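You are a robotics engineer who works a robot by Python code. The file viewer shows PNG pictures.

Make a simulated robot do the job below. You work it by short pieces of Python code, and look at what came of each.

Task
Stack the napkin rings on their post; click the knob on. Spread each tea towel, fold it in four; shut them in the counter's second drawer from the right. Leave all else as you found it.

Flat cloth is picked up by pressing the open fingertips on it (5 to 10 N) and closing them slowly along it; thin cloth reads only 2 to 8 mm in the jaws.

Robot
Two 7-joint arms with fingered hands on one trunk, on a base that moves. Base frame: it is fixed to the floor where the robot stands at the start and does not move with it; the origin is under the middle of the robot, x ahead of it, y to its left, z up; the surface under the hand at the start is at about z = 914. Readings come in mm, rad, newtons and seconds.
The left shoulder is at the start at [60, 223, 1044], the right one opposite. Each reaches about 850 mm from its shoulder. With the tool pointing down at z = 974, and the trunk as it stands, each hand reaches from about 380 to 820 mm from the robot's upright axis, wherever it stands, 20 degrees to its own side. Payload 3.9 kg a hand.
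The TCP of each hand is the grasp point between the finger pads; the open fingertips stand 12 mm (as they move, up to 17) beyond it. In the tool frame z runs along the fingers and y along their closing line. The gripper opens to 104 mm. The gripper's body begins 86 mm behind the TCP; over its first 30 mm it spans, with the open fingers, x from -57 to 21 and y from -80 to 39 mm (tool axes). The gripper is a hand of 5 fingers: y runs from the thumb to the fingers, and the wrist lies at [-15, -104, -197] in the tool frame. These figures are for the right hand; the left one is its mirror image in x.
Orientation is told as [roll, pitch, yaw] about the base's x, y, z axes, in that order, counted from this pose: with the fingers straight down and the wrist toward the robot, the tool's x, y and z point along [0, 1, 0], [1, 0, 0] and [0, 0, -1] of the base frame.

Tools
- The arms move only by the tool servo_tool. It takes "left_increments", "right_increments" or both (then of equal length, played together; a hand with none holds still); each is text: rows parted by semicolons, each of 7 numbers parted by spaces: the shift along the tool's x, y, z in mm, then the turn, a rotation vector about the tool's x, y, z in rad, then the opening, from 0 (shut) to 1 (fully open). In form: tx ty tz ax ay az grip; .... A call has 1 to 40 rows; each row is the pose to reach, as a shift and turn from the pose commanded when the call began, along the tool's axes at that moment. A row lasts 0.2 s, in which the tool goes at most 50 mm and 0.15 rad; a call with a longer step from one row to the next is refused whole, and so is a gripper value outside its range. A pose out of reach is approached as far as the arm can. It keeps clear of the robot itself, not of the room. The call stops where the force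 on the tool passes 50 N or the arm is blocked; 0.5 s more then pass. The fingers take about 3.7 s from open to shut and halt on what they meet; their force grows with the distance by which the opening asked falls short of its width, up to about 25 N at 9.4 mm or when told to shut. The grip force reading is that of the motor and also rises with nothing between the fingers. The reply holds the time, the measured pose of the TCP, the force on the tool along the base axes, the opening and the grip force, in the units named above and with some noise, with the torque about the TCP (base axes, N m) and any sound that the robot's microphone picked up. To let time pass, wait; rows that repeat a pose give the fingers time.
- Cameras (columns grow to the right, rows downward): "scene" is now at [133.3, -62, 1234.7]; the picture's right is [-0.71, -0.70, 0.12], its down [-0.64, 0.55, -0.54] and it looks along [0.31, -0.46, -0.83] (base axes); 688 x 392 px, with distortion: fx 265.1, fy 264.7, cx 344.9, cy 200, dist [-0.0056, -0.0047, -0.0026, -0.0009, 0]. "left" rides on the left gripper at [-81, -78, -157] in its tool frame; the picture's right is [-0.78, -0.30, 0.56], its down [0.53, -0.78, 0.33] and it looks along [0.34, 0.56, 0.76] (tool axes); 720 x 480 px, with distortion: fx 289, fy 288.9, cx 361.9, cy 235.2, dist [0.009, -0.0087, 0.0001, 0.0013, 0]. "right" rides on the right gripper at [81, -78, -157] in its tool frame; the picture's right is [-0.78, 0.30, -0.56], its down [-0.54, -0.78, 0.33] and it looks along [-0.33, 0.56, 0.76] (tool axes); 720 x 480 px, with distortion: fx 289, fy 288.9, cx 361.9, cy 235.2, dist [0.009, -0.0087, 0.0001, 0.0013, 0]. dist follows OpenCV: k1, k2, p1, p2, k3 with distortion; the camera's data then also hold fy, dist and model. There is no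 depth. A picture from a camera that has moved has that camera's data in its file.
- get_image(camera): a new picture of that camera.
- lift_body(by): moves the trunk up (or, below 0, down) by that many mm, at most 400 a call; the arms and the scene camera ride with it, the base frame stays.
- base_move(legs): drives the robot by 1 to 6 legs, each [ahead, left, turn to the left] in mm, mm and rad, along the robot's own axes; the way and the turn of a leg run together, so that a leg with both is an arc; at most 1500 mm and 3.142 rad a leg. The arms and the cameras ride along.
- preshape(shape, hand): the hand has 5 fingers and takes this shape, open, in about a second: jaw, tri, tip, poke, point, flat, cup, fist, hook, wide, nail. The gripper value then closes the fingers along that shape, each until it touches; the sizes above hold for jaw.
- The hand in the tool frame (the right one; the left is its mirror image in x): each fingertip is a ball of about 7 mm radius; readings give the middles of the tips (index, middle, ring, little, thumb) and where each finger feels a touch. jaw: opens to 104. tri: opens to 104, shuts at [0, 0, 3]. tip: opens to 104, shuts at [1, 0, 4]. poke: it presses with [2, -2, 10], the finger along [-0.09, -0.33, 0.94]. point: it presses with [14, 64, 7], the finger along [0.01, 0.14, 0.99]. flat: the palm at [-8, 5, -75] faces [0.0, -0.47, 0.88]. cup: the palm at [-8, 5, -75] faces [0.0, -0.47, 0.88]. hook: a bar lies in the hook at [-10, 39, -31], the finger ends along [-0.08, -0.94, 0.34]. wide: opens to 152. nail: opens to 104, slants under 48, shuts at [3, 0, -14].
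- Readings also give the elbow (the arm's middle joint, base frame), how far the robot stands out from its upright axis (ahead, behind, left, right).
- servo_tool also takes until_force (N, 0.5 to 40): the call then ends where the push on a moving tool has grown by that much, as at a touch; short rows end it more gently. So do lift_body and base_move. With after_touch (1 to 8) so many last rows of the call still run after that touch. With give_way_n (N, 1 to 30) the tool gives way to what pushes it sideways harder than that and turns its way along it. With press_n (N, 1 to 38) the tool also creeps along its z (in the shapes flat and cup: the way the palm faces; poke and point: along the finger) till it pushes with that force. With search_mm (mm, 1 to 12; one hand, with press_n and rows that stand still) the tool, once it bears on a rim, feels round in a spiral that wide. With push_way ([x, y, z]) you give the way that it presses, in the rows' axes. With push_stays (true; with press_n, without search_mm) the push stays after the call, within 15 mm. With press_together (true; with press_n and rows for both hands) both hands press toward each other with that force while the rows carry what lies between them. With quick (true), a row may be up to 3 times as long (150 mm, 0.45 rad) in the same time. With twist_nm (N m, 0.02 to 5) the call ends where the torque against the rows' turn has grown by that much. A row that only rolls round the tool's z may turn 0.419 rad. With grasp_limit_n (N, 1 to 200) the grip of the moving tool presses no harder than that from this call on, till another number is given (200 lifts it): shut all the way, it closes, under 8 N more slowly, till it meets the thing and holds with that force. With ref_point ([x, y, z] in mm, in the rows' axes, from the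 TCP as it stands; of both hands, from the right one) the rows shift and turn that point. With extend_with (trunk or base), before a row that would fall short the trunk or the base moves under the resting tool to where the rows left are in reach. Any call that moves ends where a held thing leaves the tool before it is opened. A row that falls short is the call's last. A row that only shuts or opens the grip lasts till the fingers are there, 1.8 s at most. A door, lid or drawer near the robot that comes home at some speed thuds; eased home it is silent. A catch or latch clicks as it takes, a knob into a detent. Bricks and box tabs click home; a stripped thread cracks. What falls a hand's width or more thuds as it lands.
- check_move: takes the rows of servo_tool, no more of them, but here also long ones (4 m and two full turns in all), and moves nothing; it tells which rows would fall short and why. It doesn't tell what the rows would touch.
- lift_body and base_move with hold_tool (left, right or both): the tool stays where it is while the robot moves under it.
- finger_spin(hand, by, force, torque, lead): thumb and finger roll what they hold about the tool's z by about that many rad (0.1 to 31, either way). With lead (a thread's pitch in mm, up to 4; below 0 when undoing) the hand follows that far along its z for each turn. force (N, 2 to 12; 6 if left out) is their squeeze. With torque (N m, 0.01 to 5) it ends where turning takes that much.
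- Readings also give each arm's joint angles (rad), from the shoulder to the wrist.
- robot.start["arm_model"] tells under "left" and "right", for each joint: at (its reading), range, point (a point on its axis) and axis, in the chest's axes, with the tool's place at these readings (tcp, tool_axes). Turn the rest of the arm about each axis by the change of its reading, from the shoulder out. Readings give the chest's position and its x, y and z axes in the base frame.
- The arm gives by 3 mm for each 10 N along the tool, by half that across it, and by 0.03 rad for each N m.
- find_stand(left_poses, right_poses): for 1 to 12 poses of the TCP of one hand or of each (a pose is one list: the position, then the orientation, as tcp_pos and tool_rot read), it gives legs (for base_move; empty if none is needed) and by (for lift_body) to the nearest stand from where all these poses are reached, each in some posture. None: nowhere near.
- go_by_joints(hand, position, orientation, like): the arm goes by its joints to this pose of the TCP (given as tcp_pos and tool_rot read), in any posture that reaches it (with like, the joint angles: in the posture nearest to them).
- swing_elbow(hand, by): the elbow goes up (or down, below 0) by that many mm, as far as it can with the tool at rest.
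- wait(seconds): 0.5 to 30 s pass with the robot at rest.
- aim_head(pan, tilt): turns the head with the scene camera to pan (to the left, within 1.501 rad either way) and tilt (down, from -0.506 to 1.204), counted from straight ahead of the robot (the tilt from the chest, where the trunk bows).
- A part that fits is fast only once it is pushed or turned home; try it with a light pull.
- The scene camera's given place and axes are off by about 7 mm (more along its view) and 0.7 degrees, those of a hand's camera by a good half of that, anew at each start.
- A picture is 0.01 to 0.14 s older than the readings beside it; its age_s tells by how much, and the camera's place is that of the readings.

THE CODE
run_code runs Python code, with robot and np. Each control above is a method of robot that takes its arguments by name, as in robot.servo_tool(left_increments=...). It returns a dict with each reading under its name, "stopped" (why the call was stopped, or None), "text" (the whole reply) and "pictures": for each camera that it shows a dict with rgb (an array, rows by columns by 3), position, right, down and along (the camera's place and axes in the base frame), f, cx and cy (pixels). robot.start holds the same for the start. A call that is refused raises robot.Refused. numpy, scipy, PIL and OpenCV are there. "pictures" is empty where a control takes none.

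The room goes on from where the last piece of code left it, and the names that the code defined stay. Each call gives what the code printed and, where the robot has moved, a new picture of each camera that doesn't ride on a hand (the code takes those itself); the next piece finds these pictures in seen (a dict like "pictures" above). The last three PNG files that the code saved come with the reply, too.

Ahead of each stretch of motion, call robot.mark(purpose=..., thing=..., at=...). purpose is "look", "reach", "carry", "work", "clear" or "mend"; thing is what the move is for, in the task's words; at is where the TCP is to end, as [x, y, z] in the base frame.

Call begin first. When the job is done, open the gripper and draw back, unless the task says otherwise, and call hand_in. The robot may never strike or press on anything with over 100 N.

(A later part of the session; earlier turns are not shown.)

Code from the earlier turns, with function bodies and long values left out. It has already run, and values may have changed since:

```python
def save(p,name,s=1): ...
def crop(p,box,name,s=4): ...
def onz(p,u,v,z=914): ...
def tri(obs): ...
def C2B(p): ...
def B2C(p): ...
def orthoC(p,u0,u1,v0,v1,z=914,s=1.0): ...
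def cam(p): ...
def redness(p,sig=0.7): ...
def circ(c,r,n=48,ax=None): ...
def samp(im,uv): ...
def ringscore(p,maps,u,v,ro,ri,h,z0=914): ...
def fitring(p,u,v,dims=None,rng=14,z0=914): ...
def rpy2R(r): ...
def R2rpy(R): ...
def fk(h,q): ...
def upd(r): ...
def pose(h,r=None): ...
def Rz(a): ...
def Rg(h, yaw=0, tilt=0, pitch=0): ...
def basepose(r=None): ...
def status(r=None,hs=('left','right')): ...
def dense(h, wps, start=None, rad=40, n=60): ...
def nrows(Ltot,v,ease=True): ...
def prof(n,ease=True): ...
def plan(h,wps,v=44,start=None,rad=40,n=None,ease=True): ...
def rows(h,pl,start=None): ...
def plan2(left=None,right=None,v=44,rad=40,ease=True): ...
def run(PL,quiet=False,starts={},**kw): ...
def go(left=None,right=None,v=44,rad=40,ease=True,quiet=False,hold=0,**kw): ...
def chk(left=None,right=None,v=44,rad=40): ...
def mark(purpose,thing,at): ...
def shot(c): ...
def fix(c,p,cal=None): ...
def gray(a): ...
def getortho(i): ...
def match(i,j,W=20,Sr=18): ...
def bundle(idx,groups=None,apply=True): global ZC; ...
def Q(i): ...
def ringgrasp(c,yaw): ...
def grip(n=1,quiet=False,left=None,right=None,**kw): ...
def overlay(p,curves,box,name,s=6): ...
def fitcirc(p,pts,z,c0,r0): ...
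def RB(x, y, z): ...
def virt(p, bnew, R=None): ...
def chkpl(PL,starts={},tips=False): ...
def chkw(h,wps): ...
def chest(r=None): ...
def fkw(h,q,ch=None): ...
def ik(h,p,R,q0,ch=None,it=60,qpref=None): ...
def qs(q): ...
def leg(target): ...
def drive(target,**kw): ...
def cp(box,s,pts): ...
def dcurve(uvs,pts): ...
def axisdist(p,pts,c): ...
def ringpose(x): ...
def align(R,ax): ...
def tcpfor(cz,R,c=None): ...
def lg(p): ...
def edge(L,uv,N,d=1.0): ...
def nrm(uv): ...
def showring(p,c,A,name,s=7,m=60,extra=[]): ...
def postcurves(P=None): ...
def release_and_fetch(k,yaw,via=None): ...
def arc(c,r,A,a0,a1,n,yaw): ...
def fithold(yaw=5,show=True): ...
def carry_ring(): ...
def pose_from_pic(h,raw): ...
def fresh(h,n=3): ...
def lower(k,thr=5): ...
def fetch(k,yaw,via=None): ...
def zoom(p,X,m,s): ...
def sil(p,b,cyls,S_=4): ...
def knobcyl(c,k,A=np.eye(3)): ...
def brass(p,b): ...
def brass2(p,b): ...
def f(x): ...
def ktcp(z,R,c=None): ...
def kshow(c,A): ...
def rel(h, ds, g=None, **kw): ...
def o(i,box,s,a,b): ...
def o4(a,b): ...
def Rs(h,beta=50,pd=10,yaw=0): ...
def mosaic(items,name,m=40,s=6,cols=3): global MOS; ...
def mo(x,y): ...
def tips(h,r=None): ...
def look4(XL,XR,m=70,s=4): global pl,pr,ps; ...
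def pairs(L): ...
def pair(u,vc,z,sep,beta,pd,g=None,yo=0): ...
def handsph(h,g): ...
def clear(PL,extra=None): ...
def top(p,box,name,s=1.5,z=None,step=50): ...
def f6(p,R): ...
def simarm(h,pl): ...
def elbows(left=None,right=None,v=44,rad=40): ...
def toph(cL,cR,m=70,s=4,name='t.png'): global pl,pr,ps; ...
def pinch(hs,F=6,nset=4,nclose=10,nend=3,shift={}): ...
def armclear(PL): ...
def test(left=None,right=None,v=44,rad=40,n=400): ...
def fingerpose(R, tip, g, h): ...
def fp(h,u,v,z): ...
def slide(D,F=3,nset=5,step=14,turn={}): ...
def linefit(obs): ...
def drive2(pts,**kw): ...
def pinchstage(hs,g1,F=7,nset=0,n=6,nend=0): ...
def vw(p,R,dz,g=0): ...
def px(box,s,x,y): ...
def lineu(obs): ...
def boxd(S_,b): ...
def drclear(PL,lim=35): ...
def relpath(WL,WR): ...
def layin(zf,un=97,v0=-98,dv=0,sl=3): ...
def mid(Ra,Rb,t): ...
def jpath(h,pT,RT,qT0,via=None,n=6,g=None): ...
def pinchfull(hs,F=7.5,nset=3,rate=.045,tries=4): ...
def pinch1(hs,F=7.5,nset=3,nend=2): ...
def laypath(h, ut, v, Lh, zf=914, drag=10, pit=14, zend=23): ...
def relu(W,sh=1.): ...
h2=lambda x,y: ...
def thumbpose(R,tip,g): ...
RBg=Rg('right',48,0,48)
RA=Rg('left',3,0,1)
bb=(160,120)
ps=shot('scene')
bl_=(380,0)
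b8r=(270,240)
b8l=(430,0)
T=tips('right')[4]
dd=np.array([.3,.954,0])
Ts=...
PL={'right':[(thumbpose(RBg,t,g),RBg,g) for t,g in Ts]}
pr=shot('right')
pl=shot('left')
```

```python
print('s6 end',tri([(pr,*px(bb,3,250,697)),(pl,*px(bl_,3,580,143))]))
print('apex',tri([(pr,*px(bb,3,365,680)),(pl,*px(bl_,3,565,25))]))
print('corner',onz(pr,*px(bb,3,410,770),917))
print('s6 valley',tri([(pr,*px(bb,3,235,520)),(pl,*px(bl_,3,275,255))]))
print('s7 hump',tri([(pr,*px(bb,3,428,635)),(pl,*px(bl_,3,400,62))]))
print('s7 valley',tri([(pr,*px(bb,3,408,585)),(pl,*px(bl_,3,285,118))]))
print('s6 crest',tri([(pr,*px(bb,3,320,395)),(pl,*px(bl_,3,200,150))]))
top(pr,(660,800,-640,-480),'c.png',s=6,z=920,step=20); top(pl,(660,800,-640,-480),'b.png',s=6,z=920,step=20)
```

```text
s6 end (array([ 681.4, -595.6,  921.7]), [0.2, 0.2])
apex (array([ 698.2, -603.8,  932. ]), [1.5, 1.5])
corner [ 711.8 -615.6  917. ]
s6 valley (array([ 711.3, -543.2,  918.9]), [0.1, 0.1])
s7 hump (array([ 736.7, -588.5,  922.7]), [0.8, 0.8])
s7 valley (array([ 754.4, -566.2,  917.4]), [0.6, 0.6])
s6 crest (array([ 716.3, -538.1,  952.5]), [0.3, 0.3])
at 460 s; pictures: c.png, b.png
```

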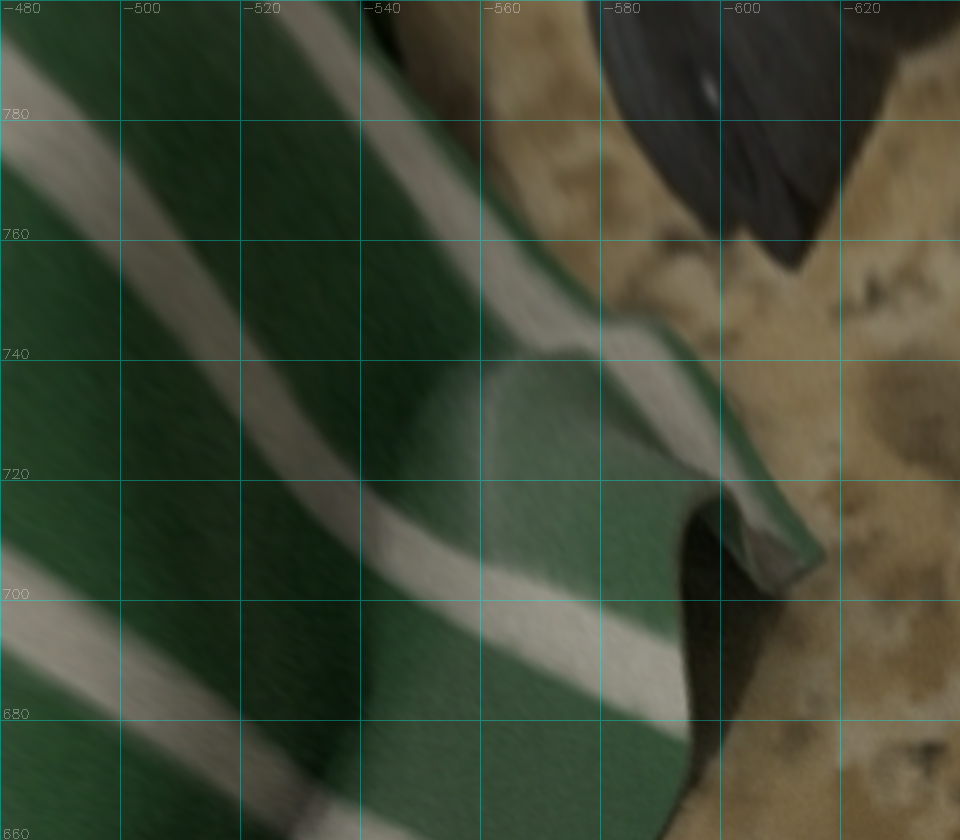

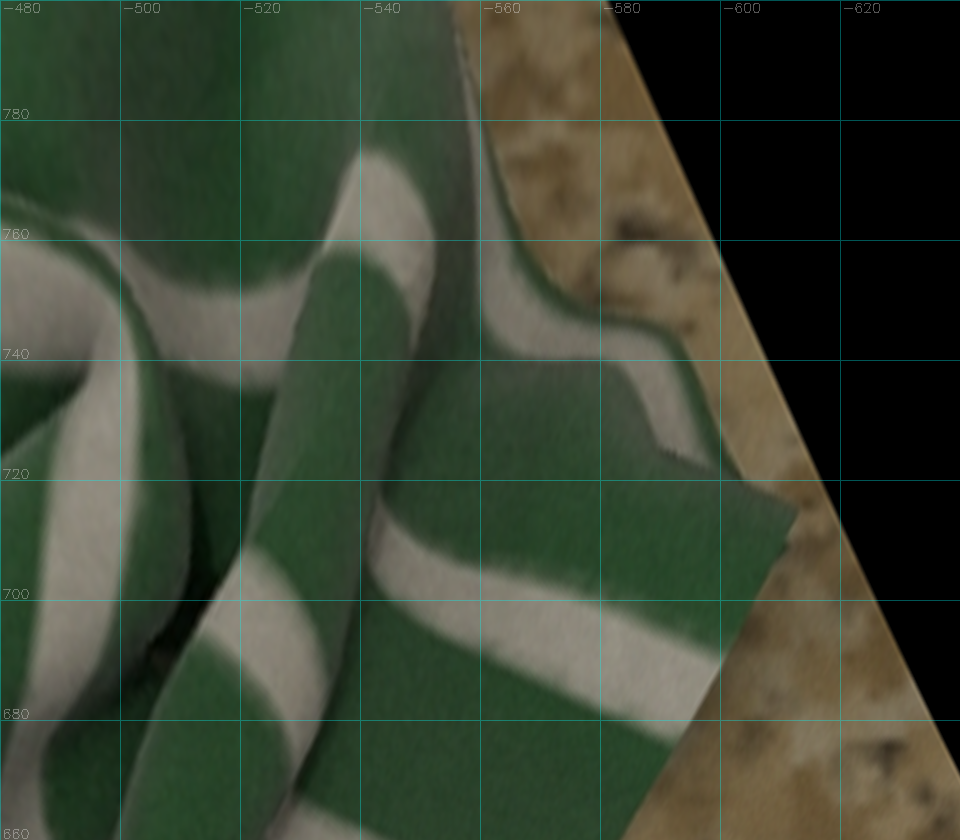

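```python
fresh('right',2)
db=np.array([np.cos(np.radians(55)),np.sin(np.radians(55)),0]); TB=np.array([701,-595,0.])
R12=Rg('right',55,0,12)
WR=[(thumbpose(R12,TB+[0,0,952],.33),R12,.33),(thumbpose(R12,TB+[0,0,927],.3),R12,.3)]
if test(None,WR,v=30):
    mark('reach','green tea towel',WR[-1][0])
    r=go(None,WR,v=34,quiet=True); print(r['stopped'],tips('right')[[0,1,4]].round(1))
    fresh('right',1)
    rows_=[(thumbpose(R12,TB+[0,0,927],.3),R12,.3)]*3
    for f_ in np.linspace(0,1,7)[1:]:
        Rr_=Rg('right',55,0,12-5*f_); g=.3+.32*f_
        rows_.append((thumbpose(Rr_,TB-38*f_*db+[0,0,927],g),Rr_,g))
    mark('work','green tea towel',rows_[-1][0])
    r=run({'right':rows_},press_n=4); print(tips('right')[[0,1,4]].round(1))
    pr=shot('right'); crop(pr,(160,120,520,420),'c.png',3); pl=shot('left'); crop(pl,(380,0,680,200),'b.png',3); top(pr,(620,800,-680,-480),'a.png',s=5,z=918,step=20)
```

```text
10 rows: every row is in reach {'r:counter': 6, 'r:rwall': 20} {}
None [[ 718.9 -552.5  934.6]
 [ 733.5 -562.8  934.1]
 [ 701.  -593.4  926. ]]
t 465.0 stopped: None base [  74.  -242.4] 1.047323539881109 chest [  51.5 -248.2 1196.5]
  right [ 703.4 -592.6  931.4] rpy [-0.2 -6.9 55.2] F [0.1 0.  4.9] w 70.0 gf 9.7 elbow [ 340.  -665.7 1110. ] q 1.21 0.70 -0.88 0.74 1.74 -1.25 -1.13
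   > right joints allow a turn about the tool's z of: [2.967, -0.175]
[[ 718.1 -555.2  931.9]
 [ 733.  -565.3  931.8]
 [ 677.  -631.   923.3]]
at 466 s; pictures: scene, c.png, b.png, a.png
```

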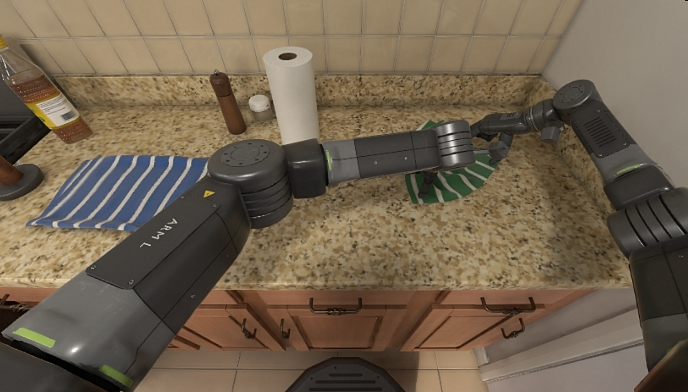

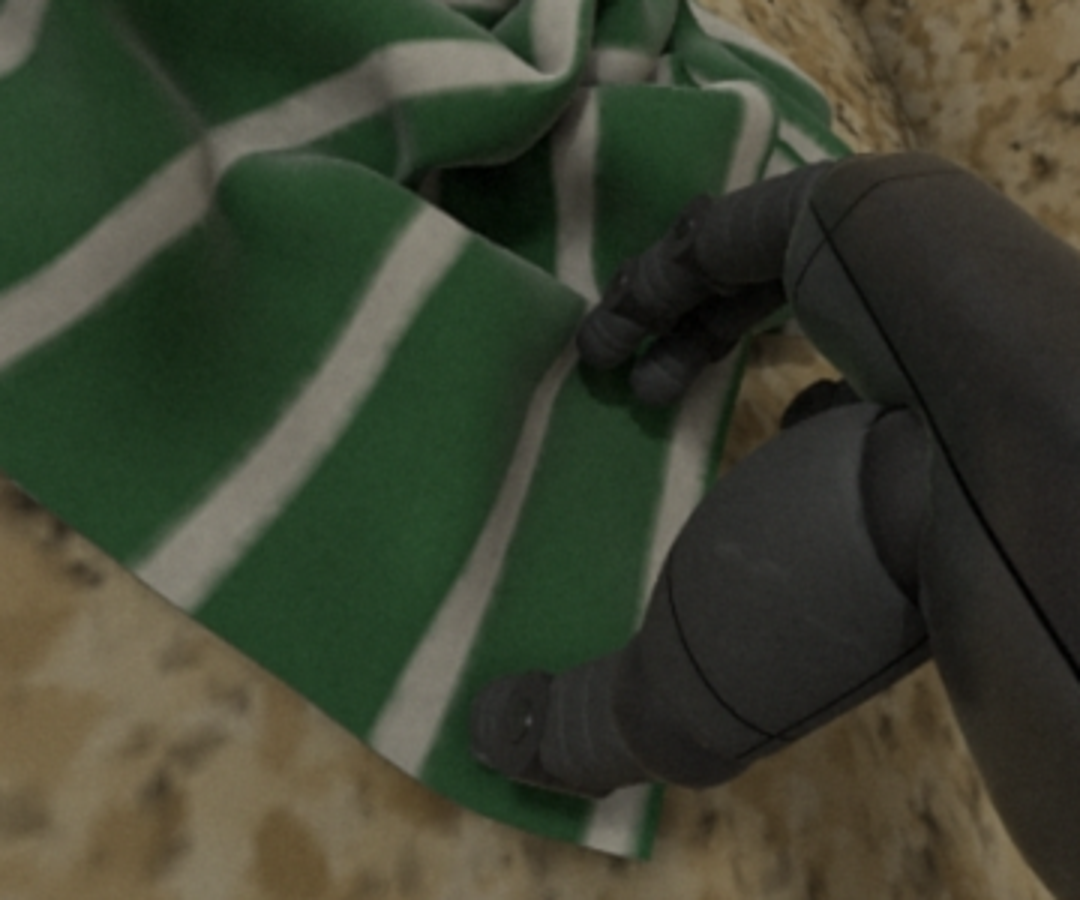

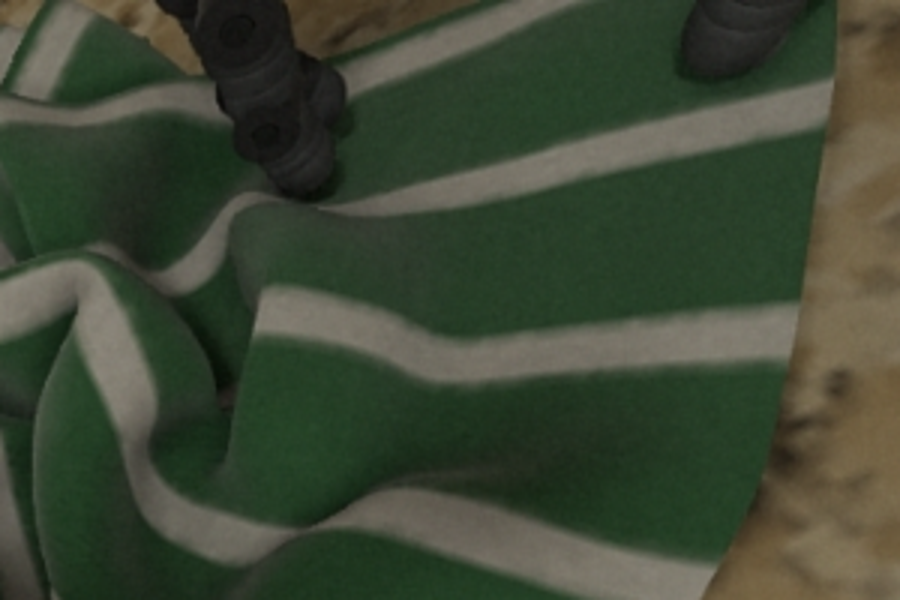

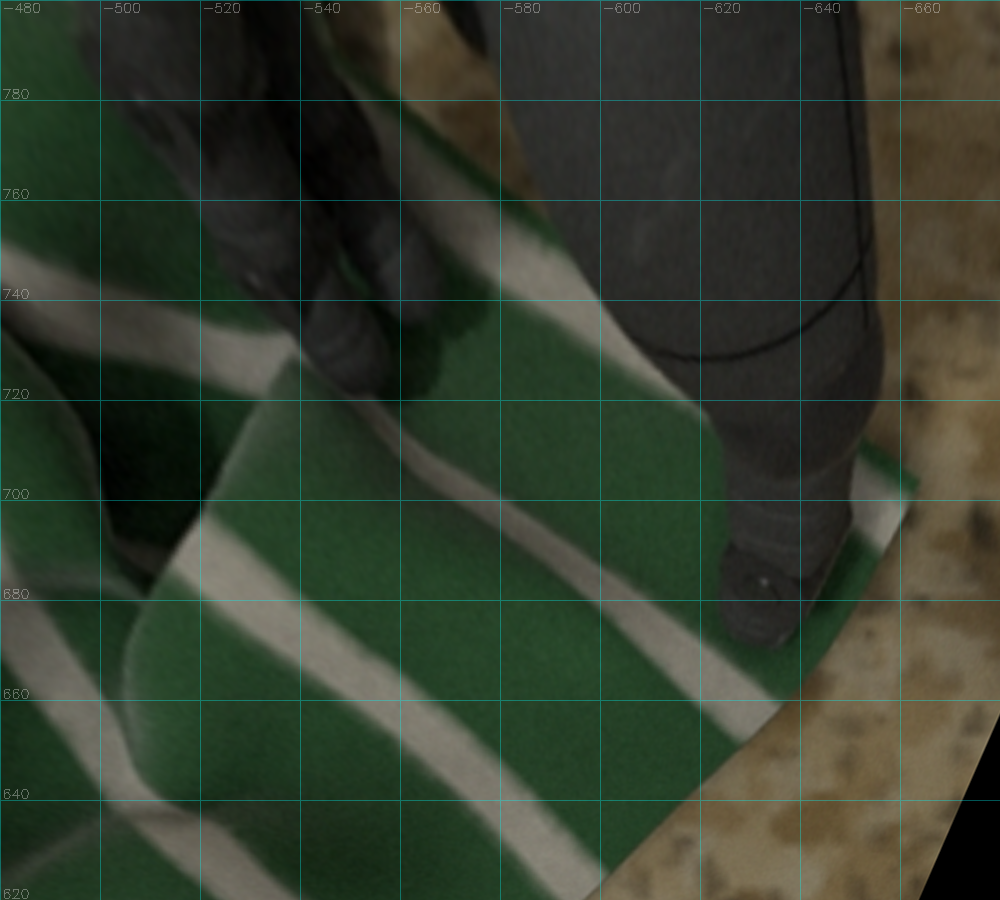

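```python
top(pl,(520,700,-520,-340),'a.png',s=5,z=918,step=20); ps=shot('scene'); top(ps,(520,700,-520,-340),'b.png',s=5,z=918,step=20); save(pl,'c.png',2)
fresh('left',2); print(tips('left')[[0,1,4]].round(1))
```

```text
[[ 639.  -422.5  928.1]
 [ 638.3 -404.6  928.2]
 [ 560.7 -417.4  927.7]]
at 466 s; pictures: a.png, b.png, c.png
```

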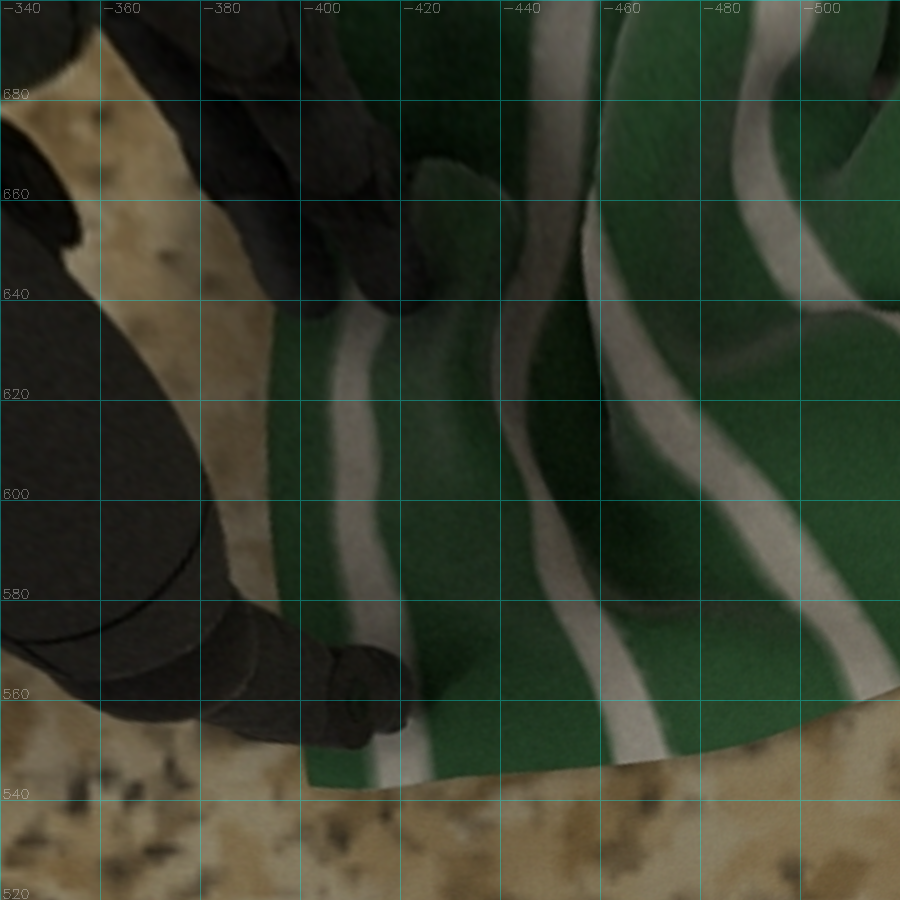

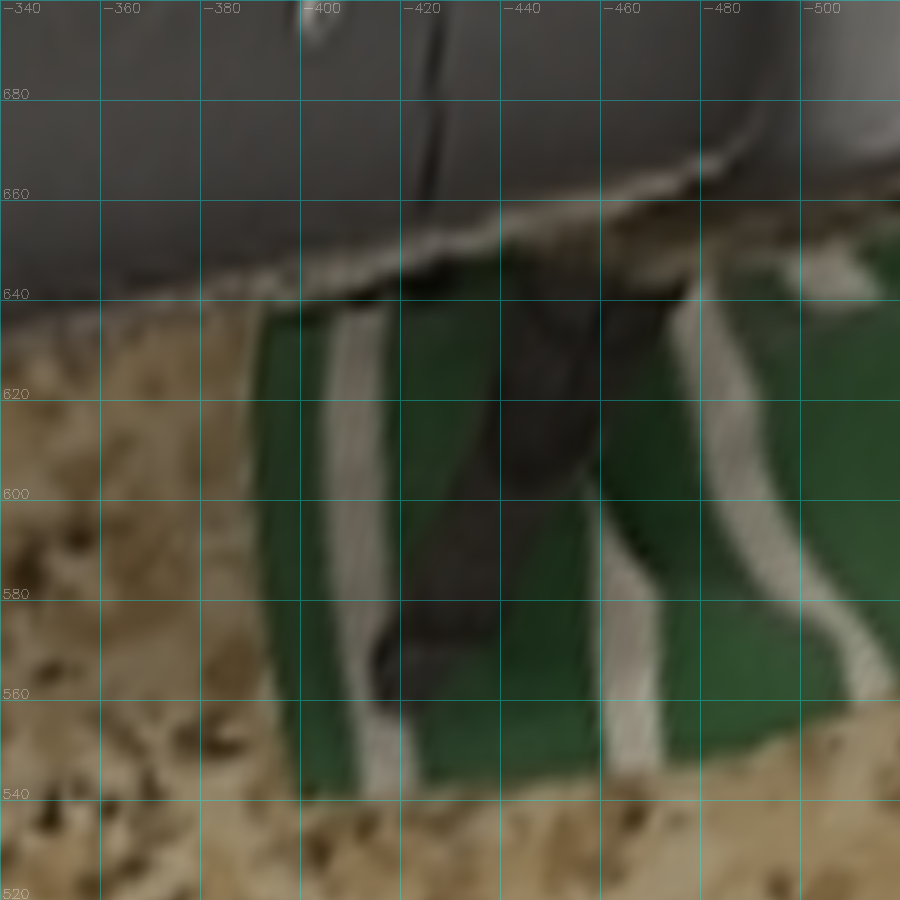

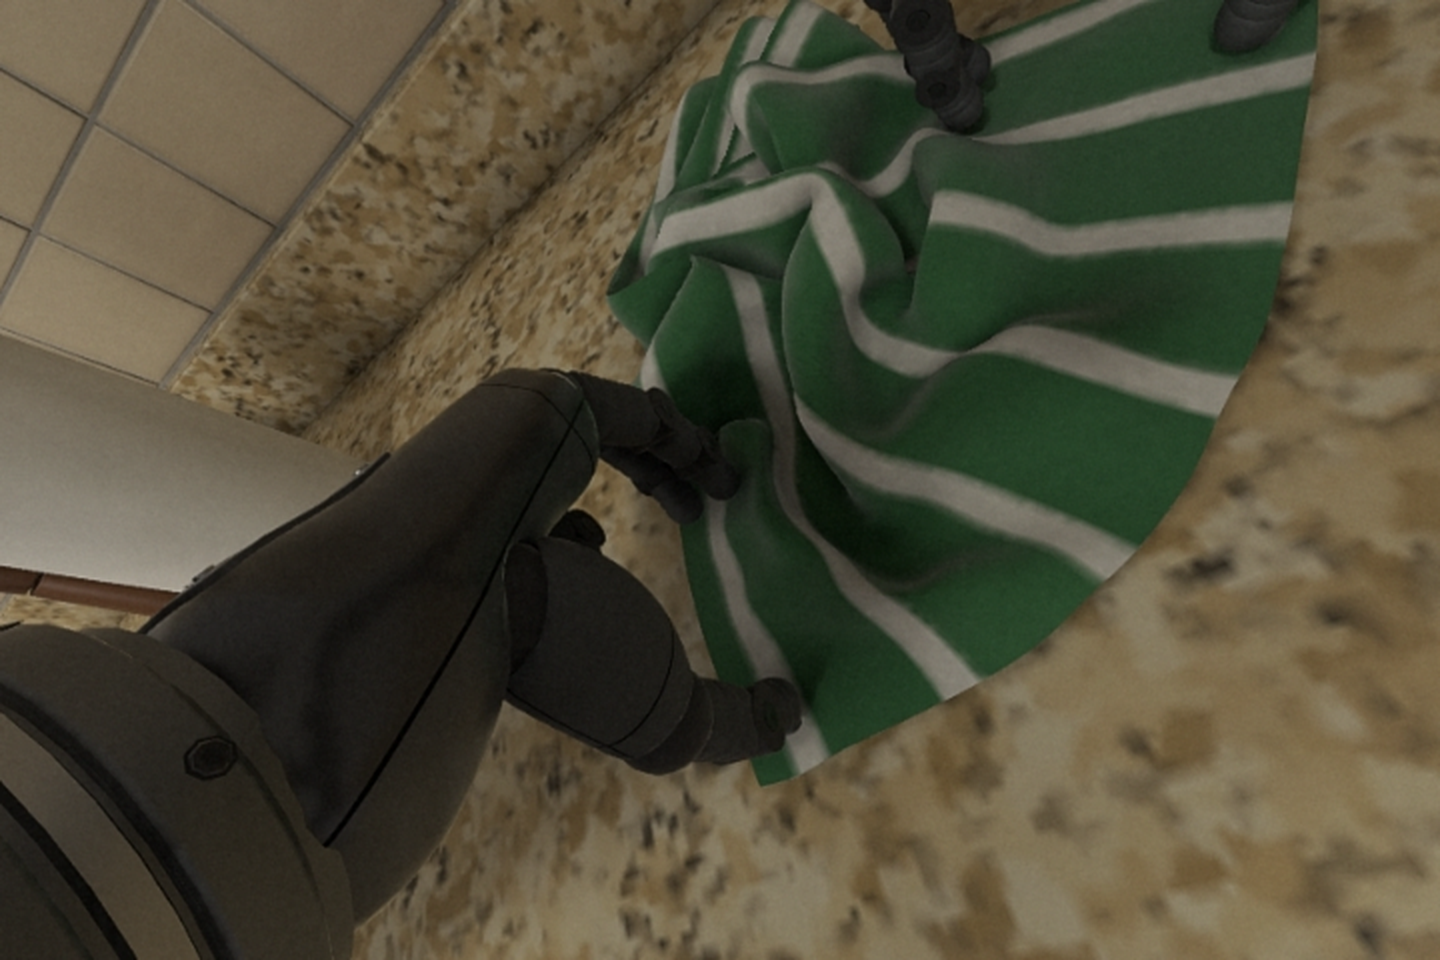

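```python
fresh('right',2); TR_=tips('right')[4]
RB1=Rg('right',55,0,1.5)
mark('reach','green tea towel',(590.5,-423,926))
PL={'left':[(np.array([595,-420,932.]),RA,.6),(np.array([590.5,-423,930.5]),RA,.6)],
    'right':[(thumbpose(mid(pose('right')[1],RB1,.5),TR_+[0,0,.5],.64),mid(pose('right')[1],RB1,.5),.64),(thumbpose(RB1,TR_+[0,0,1],.62),RB1,.62)]}
r=run(PL,quiet=True); print(r['stopped'])
r=pinch1(('left','right'),F=7.5,nset=4,nend=3)
for h in('left','right'): print(tips(h)[[0,1,4]].round(1))
ps=shot('scene'); pl=shot('left'); pr=shot('right'); crop(pl,(240,160,560,420),'b.png',3); crop(pr,(160,160,480,420),'c.png',3)
```

```text
None
t 471.9 stopped: None base [  74.  -242.4] 1.047323539881109 chest [  49.7 -247.8 1196.5]
  left [ 589.8 -424.1  926.7] rpy [-0.2 -0.7  2.8] F [-1.3 -0.3  7.1] w 0.0 gf 24.6 elbow [ 393.1 -121.9 1135. ] q 1.40 -0.26 -1.55 1.09 0.72 -1.43 1.44
  right [ 699.5 -597.5  926. ] rpy [ 0.3 -2.3 54.7] F [-1.4  0.4  7.5] w 1.2 gf 25.1 elbow [ 346.5 -659.5 1115. ] q 1.24 0.68 -0.92 0.71 1.68 -1.27 -1.09
   > left_touch: [-, -, -, -, [-1.6, -14.6, 11.9]]
   > right_touch: [[1.8, 11.8, 7.3], -, -, -, -]
   > left joints allow a turn about the tool's z of: [1.92, -0.349]
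   > right joints allow a turn about the tool's z of: [2.793, -0.175]
[[ 588.5 -433.2  923.5]
 [ 590.5 -415.3  922.4]
 [ 580.1 -422.2  924.1]]
[[ 704.3 -588.8  922.3]
 [ 704.9 -607.7  927.3]
 [ 696.6 -594.8  926.1]]
at 472 s; pictures: scene, b.png, c.png
```

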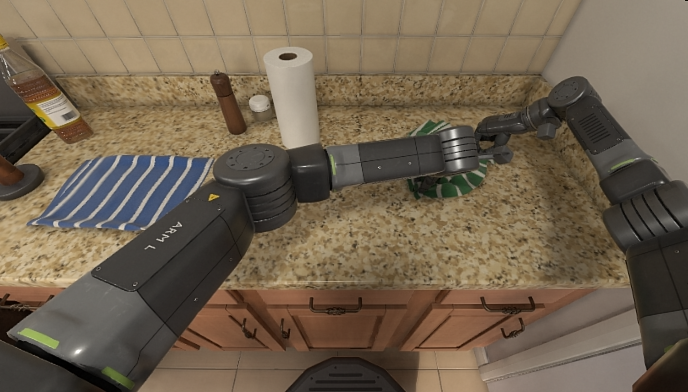

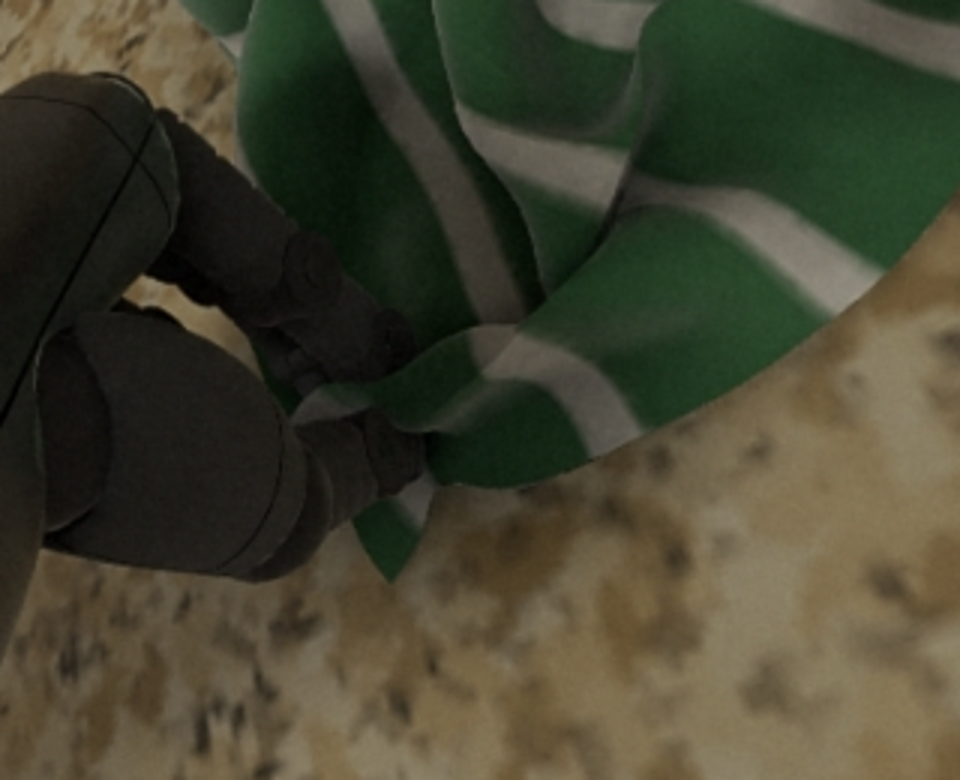

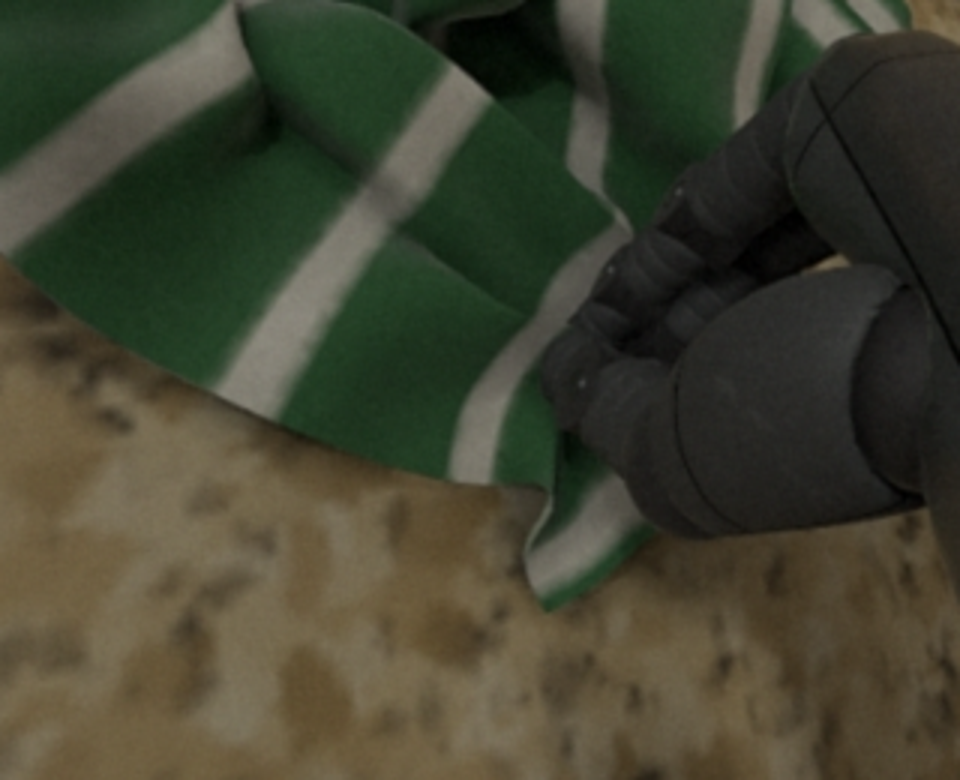

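```python
for h in('left','right'): fresh(h,1)
pL,RL=pose('left'); pR,RR=pose('right')
mark('carry','green tea towel',pR+[0,0,40])
r=go([(pL+[0,0,42],RL,0)],[(pR+[0,0,42],RR,0)],v=14)
ps=shot('scene'); pl=shot('left'); pr=shot('right'); save(pl,'b.png',2); save(pr,'c.png',2)
```

```text
t 473.4 stopped: None base [  74.  -242.4] 1.047323539881109 chest [  51.9 -248.7 1196.5]
  left [ 590.7 -423.7  964.4] rpy [-0.1 -0.7  2.9] F [ 0.  -0.1 -0.4] w 0.0 gf 24.9 elbow [ 396.7 -119.8 1153. ] q 1.45 -0.26 -1.49 1.12 0.74 -1.50 1.42
  right [ 699.4 -598.6  964.9] rpy [ 0.3 -1.9 54.7] F [-0.1 -0.3  0.6] w 0.8 gf 25.2 elbow [ 345.4 -666.2 1130. ] q 1.29 0.71 -0.92 0.77 1.66 -1.33 -1.02
   > left joints allow a turn about the tool's z of: [1.92, -0.349]
   > right joints allow a turn about the tool's z of: [2.793, -0.175]
at 474 s; pictures: scene, b.png, c.png
```

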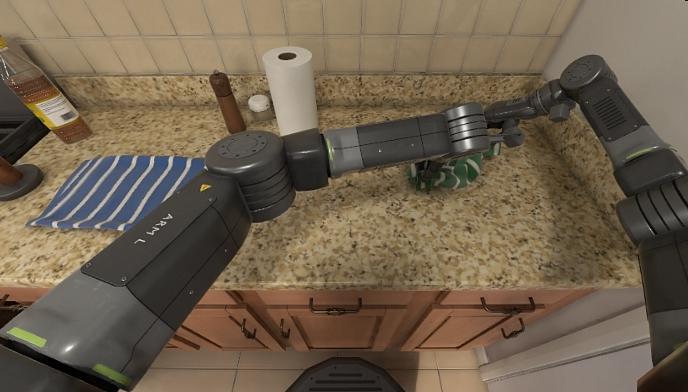

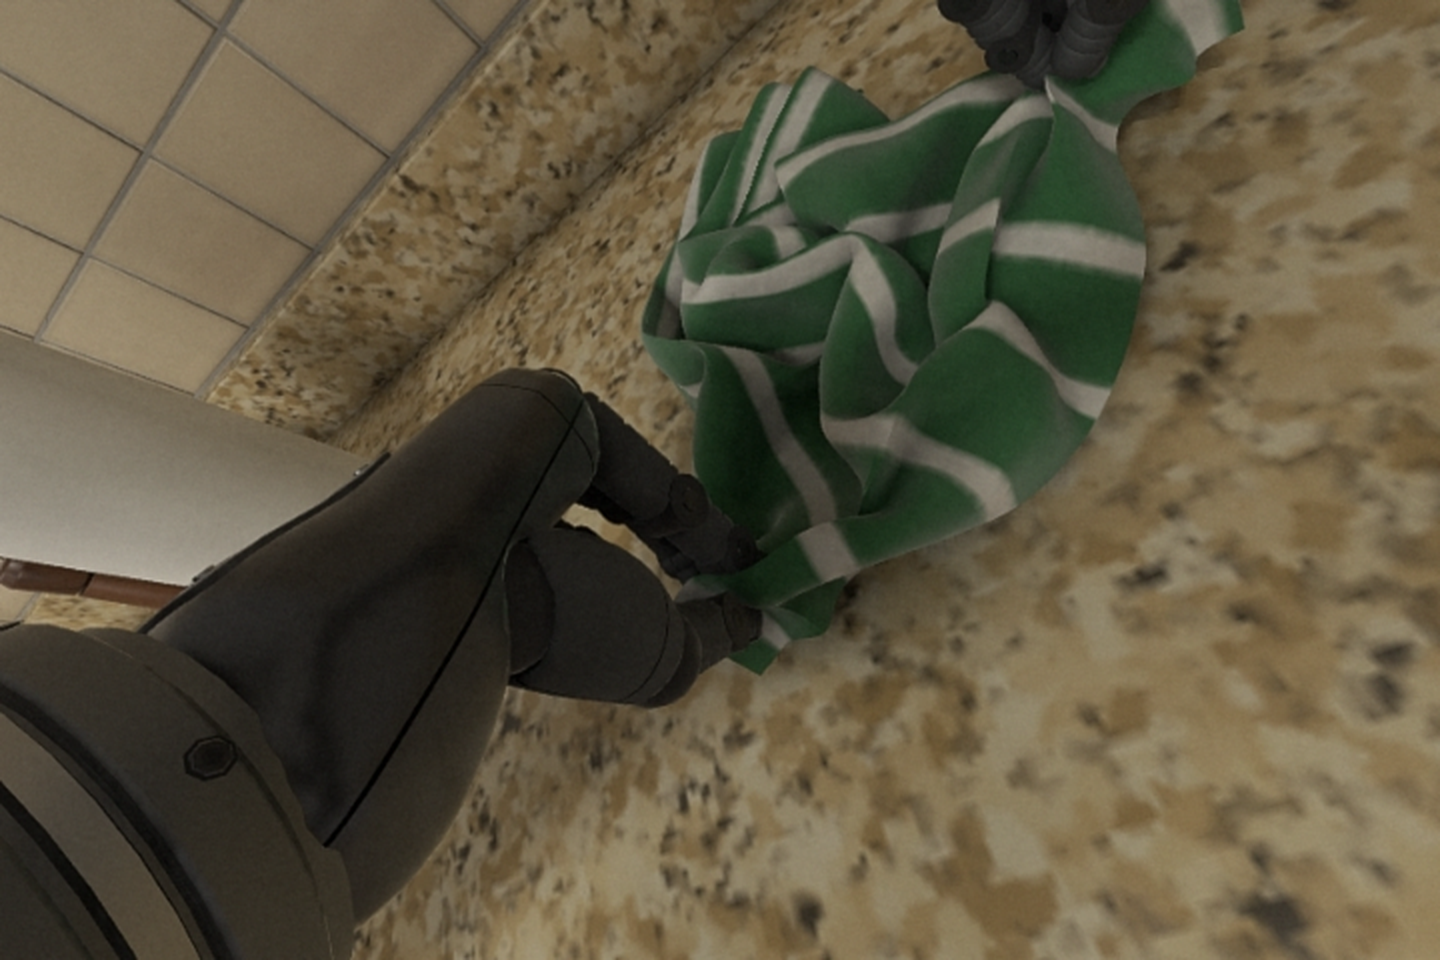

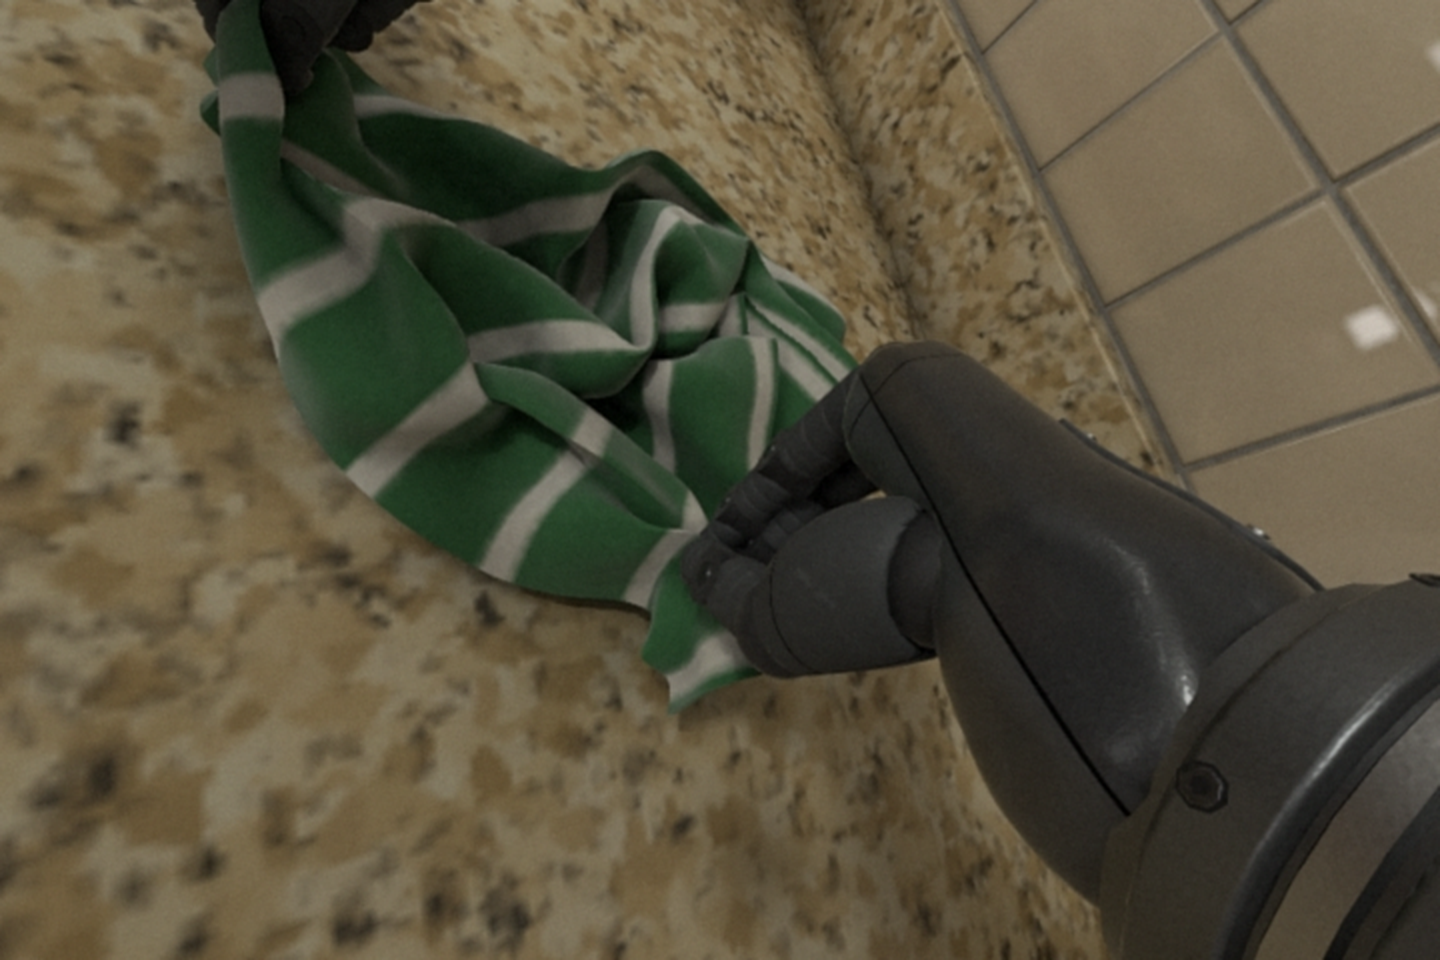

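```python
for h in('left','right'): fresh(h,1)
def gp(L,yl=0,yr=0):
    return [((u,vc+s_/2,z),Rg('left',yl,0,p_),g) for u,vc,z,s_,p_,g in L],[((u,vc-s_/2,z),Rg('right',yr,0,p_),g) for u,vc,z,s_,p_,g in L]
UL=[((600,-365,1080),Rg('left',0,0,10),0),((640,-295,1250),Rg('left',-5,0,28),0),((690,-245,1410),Rg('left',-8,0,48),0)]
UR=[((668,-592,1080),Rg('right',35,0,10),0),((655,-548,1250),Rg('right',18,0,28),0),((690,-502,1410),Rg('right',8,0,48),0)]
test(UL,UR,v=32); elbows(UL,UR)
LL,LR=gp([(800,-370,1410,258,58,0),(868,-368,1372,258,60,0),(858,-368,1335,258,58,0),(640,-366,1120,260,35,0),(480,-365,965,260,12,0),(432,-365,932,260,6,0)],-8,8)
for h,W in(('left',UL+LL),('right',UR+LR)):
    pl_=plan(h,W,v=50); print(h,len(pl_),chkpl({h:pl_[:40]})[:500]); o_=simarm(h,pl_); print(o_[::4].round(1))
PL=plan2(UL+LL,UR+LR,v=50); print(clear(PL),armclear(PL))
```

```text
17 rows: every row is in reach {'l:counter': 39} {'rarm:rwall': -1}
  left lowest elbow [ 402.1 -109.8 1161.6] end [ 383.    48.9 1319.9] 1.97 0.26 -1.22 1.41 0.61 -1.23 1.03 min v -110.0
  right lowest elbow [ 333.5 -683.  1130.2] end [ 333.4 -688.8 1238.7] 1.72 0.79 -0.82 1.57 0.86 -1.12 0.52 min v -743.0
left 28 every row is in reach
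[[ 402.8 -107.8 1163.1    1.5   -0.2   -1.5    1.2    0.7   -1.5    1.4]
 [ 412.   -16.9 1245.6    1.7    0.1   -1.4    1.5    0.7   -1.6    1.3]
 [ 390.9   39.6 1304.7    1.9    0.2   -1.3    1.5    0.7   -1.4    1.1]
 [ 400.5    3.5 1291.6    1.9    0.1   -1.3    1.     0.4   -0.8    1. ]
 [ 407.8   42.8 1226.5    1.7    0.2   -1.3    1.3    0.3   -0.9    1.2]
 [ 392.2   97.5 1173.8    1.5    0.4   -1.4    1.9    0.3   -1.4    1.3]
 [ 380.9  101.1 1116.1    1.3    0.4   -1.5    2.2    0.4   -1.7    1.5]]
right 28 every row is in reach
[[ 330.8 -686.  1130.5    1.3    0.8   -0.9    0.9    1.7   -1.3   -0.9]
 [ 272.6 -742.7 1170.2    1.4    1.    -0.8    1.5    1.4   -1.1   -0. ]
 [ 314.4 -710.5 1219.7    1.6    0.9   -0.8    1.6    1.    -1.1    0.4]
 [ 378.4 -629.2 1226.3    1.7    0.6   -0.9    1.1    0.7   -0.6    0.4]
 [ 347.  -673.1 1153.5    1.4    0.7   -0.8    1.5    0.6   -0.7    0.6]
 [ 256.9 -743.1 1119.4    1.1    1.    -0.8    2.     0.6   -1.     0.8]
 [ 182.9 -777.6 1129.8    0.8    1.3   -0.9    2.4    0.6   -1.1    1. ]]
{'l:counter': 7, 'l:rail': 38, 'r:counter': 7, 'r:rail': 37} {'rarm:rwall': -44}
at 474 s; pictures: scene
```

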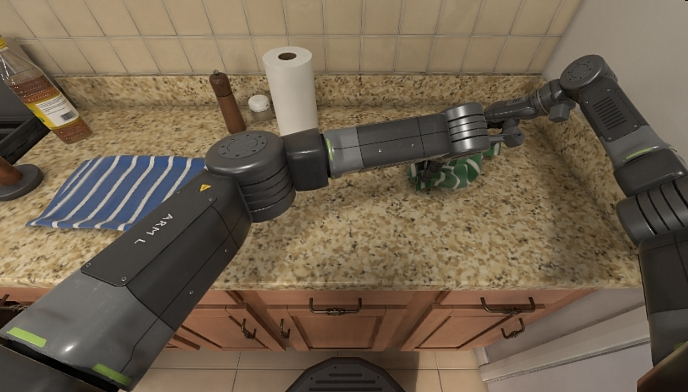

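```python
UL=[((625,-368,1080),Rg('left',0,0,10),0),((690,-305,1250),Rg('left',-5,0,28),0),((740,-268,1410),Rg('left',-8,0,48),0)]
UR=[((700,-582,1080),Rg('right',35,0,10),0),((712,-550,1250),Rg('right',18,0,28),0),((742,-523,1410),Rg('right',8,0,48),0)]
ok=test(UL,UR,v=26); elbows(UL,UR)
PL=plan2(UL,UR,v=26); print([round(np.linalg.norm(a_[0]-b_[0])) for a_,b_ in zip(PL['left'],PL['right'])])
if ok and simarm('right',PL['right'])[:,1].min()>-735:
    mark('carry','green tea towel',UR[-1][0])
    r=run(PL)
    r=upd(robot.aim_head(pan=-0.2,tilt=0.5))
    ps=shot('scene'); pl=shot('left'); pr=shot('right'); save(ps,'a.png',2); save(pl,'b.png'); save(pr,'c.png')
```

```text
21 rows: every row is in reach {'l:counter': 39} {'rarm:rwall': 26}
  left lowest elbow [ 401.6 -111.9 1161.9] end [ 389.3    5.9 1322.1] 1.97 0.13 -1.25 1.13 0.61 -1.08 0.97 min v -112.0
  right lowest elbow [ 339.3 -676.9 1132.1] end [ 346.7 -671.6 1246.1] 1.74 0.73 -0.86 1.32 0.90 -0.99 0.38 min v -716.0
[207, 211, 214, 219, 223, 226, 229, 231, 233, 235, 238, 241, 244, 246, 247, 249, 250, 252, 253, 254, 255]
t 478.3 stopped: None base [  74.  -242.4] 1.047323539881109 chest [  52.3 -247.3 1194.3]
  left [ 738.2 -267.8 1411.8] rpy [  0.1 -48.2  -8. ] F [ 0.3 -2.6 -0.4] w 0.0 gf 25.0 elbow [ 377.9   13.4 1341. ] q 2.05 0.16 -1.38 1.15 0.69 -1.04 1.04
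  right [ 741.5 -520.8 1409.6] rpy [  0.  -48.3   8.2] F [-0.9  0.8 -0.1] w 0.2 gf 25.1 elbow [ 345.6 -670.3 1245. ] q 1.75 0.72 -0.85 1.33 0.90 -1.00 0.39
   > left joints allow a turn about the tool's z of: [1.222, -1.047]
   > right joints allow a turn about the tool's z of: [1.92, -1.222]
at 480 s; pictures: scene, a.png, b.png, c.png
```

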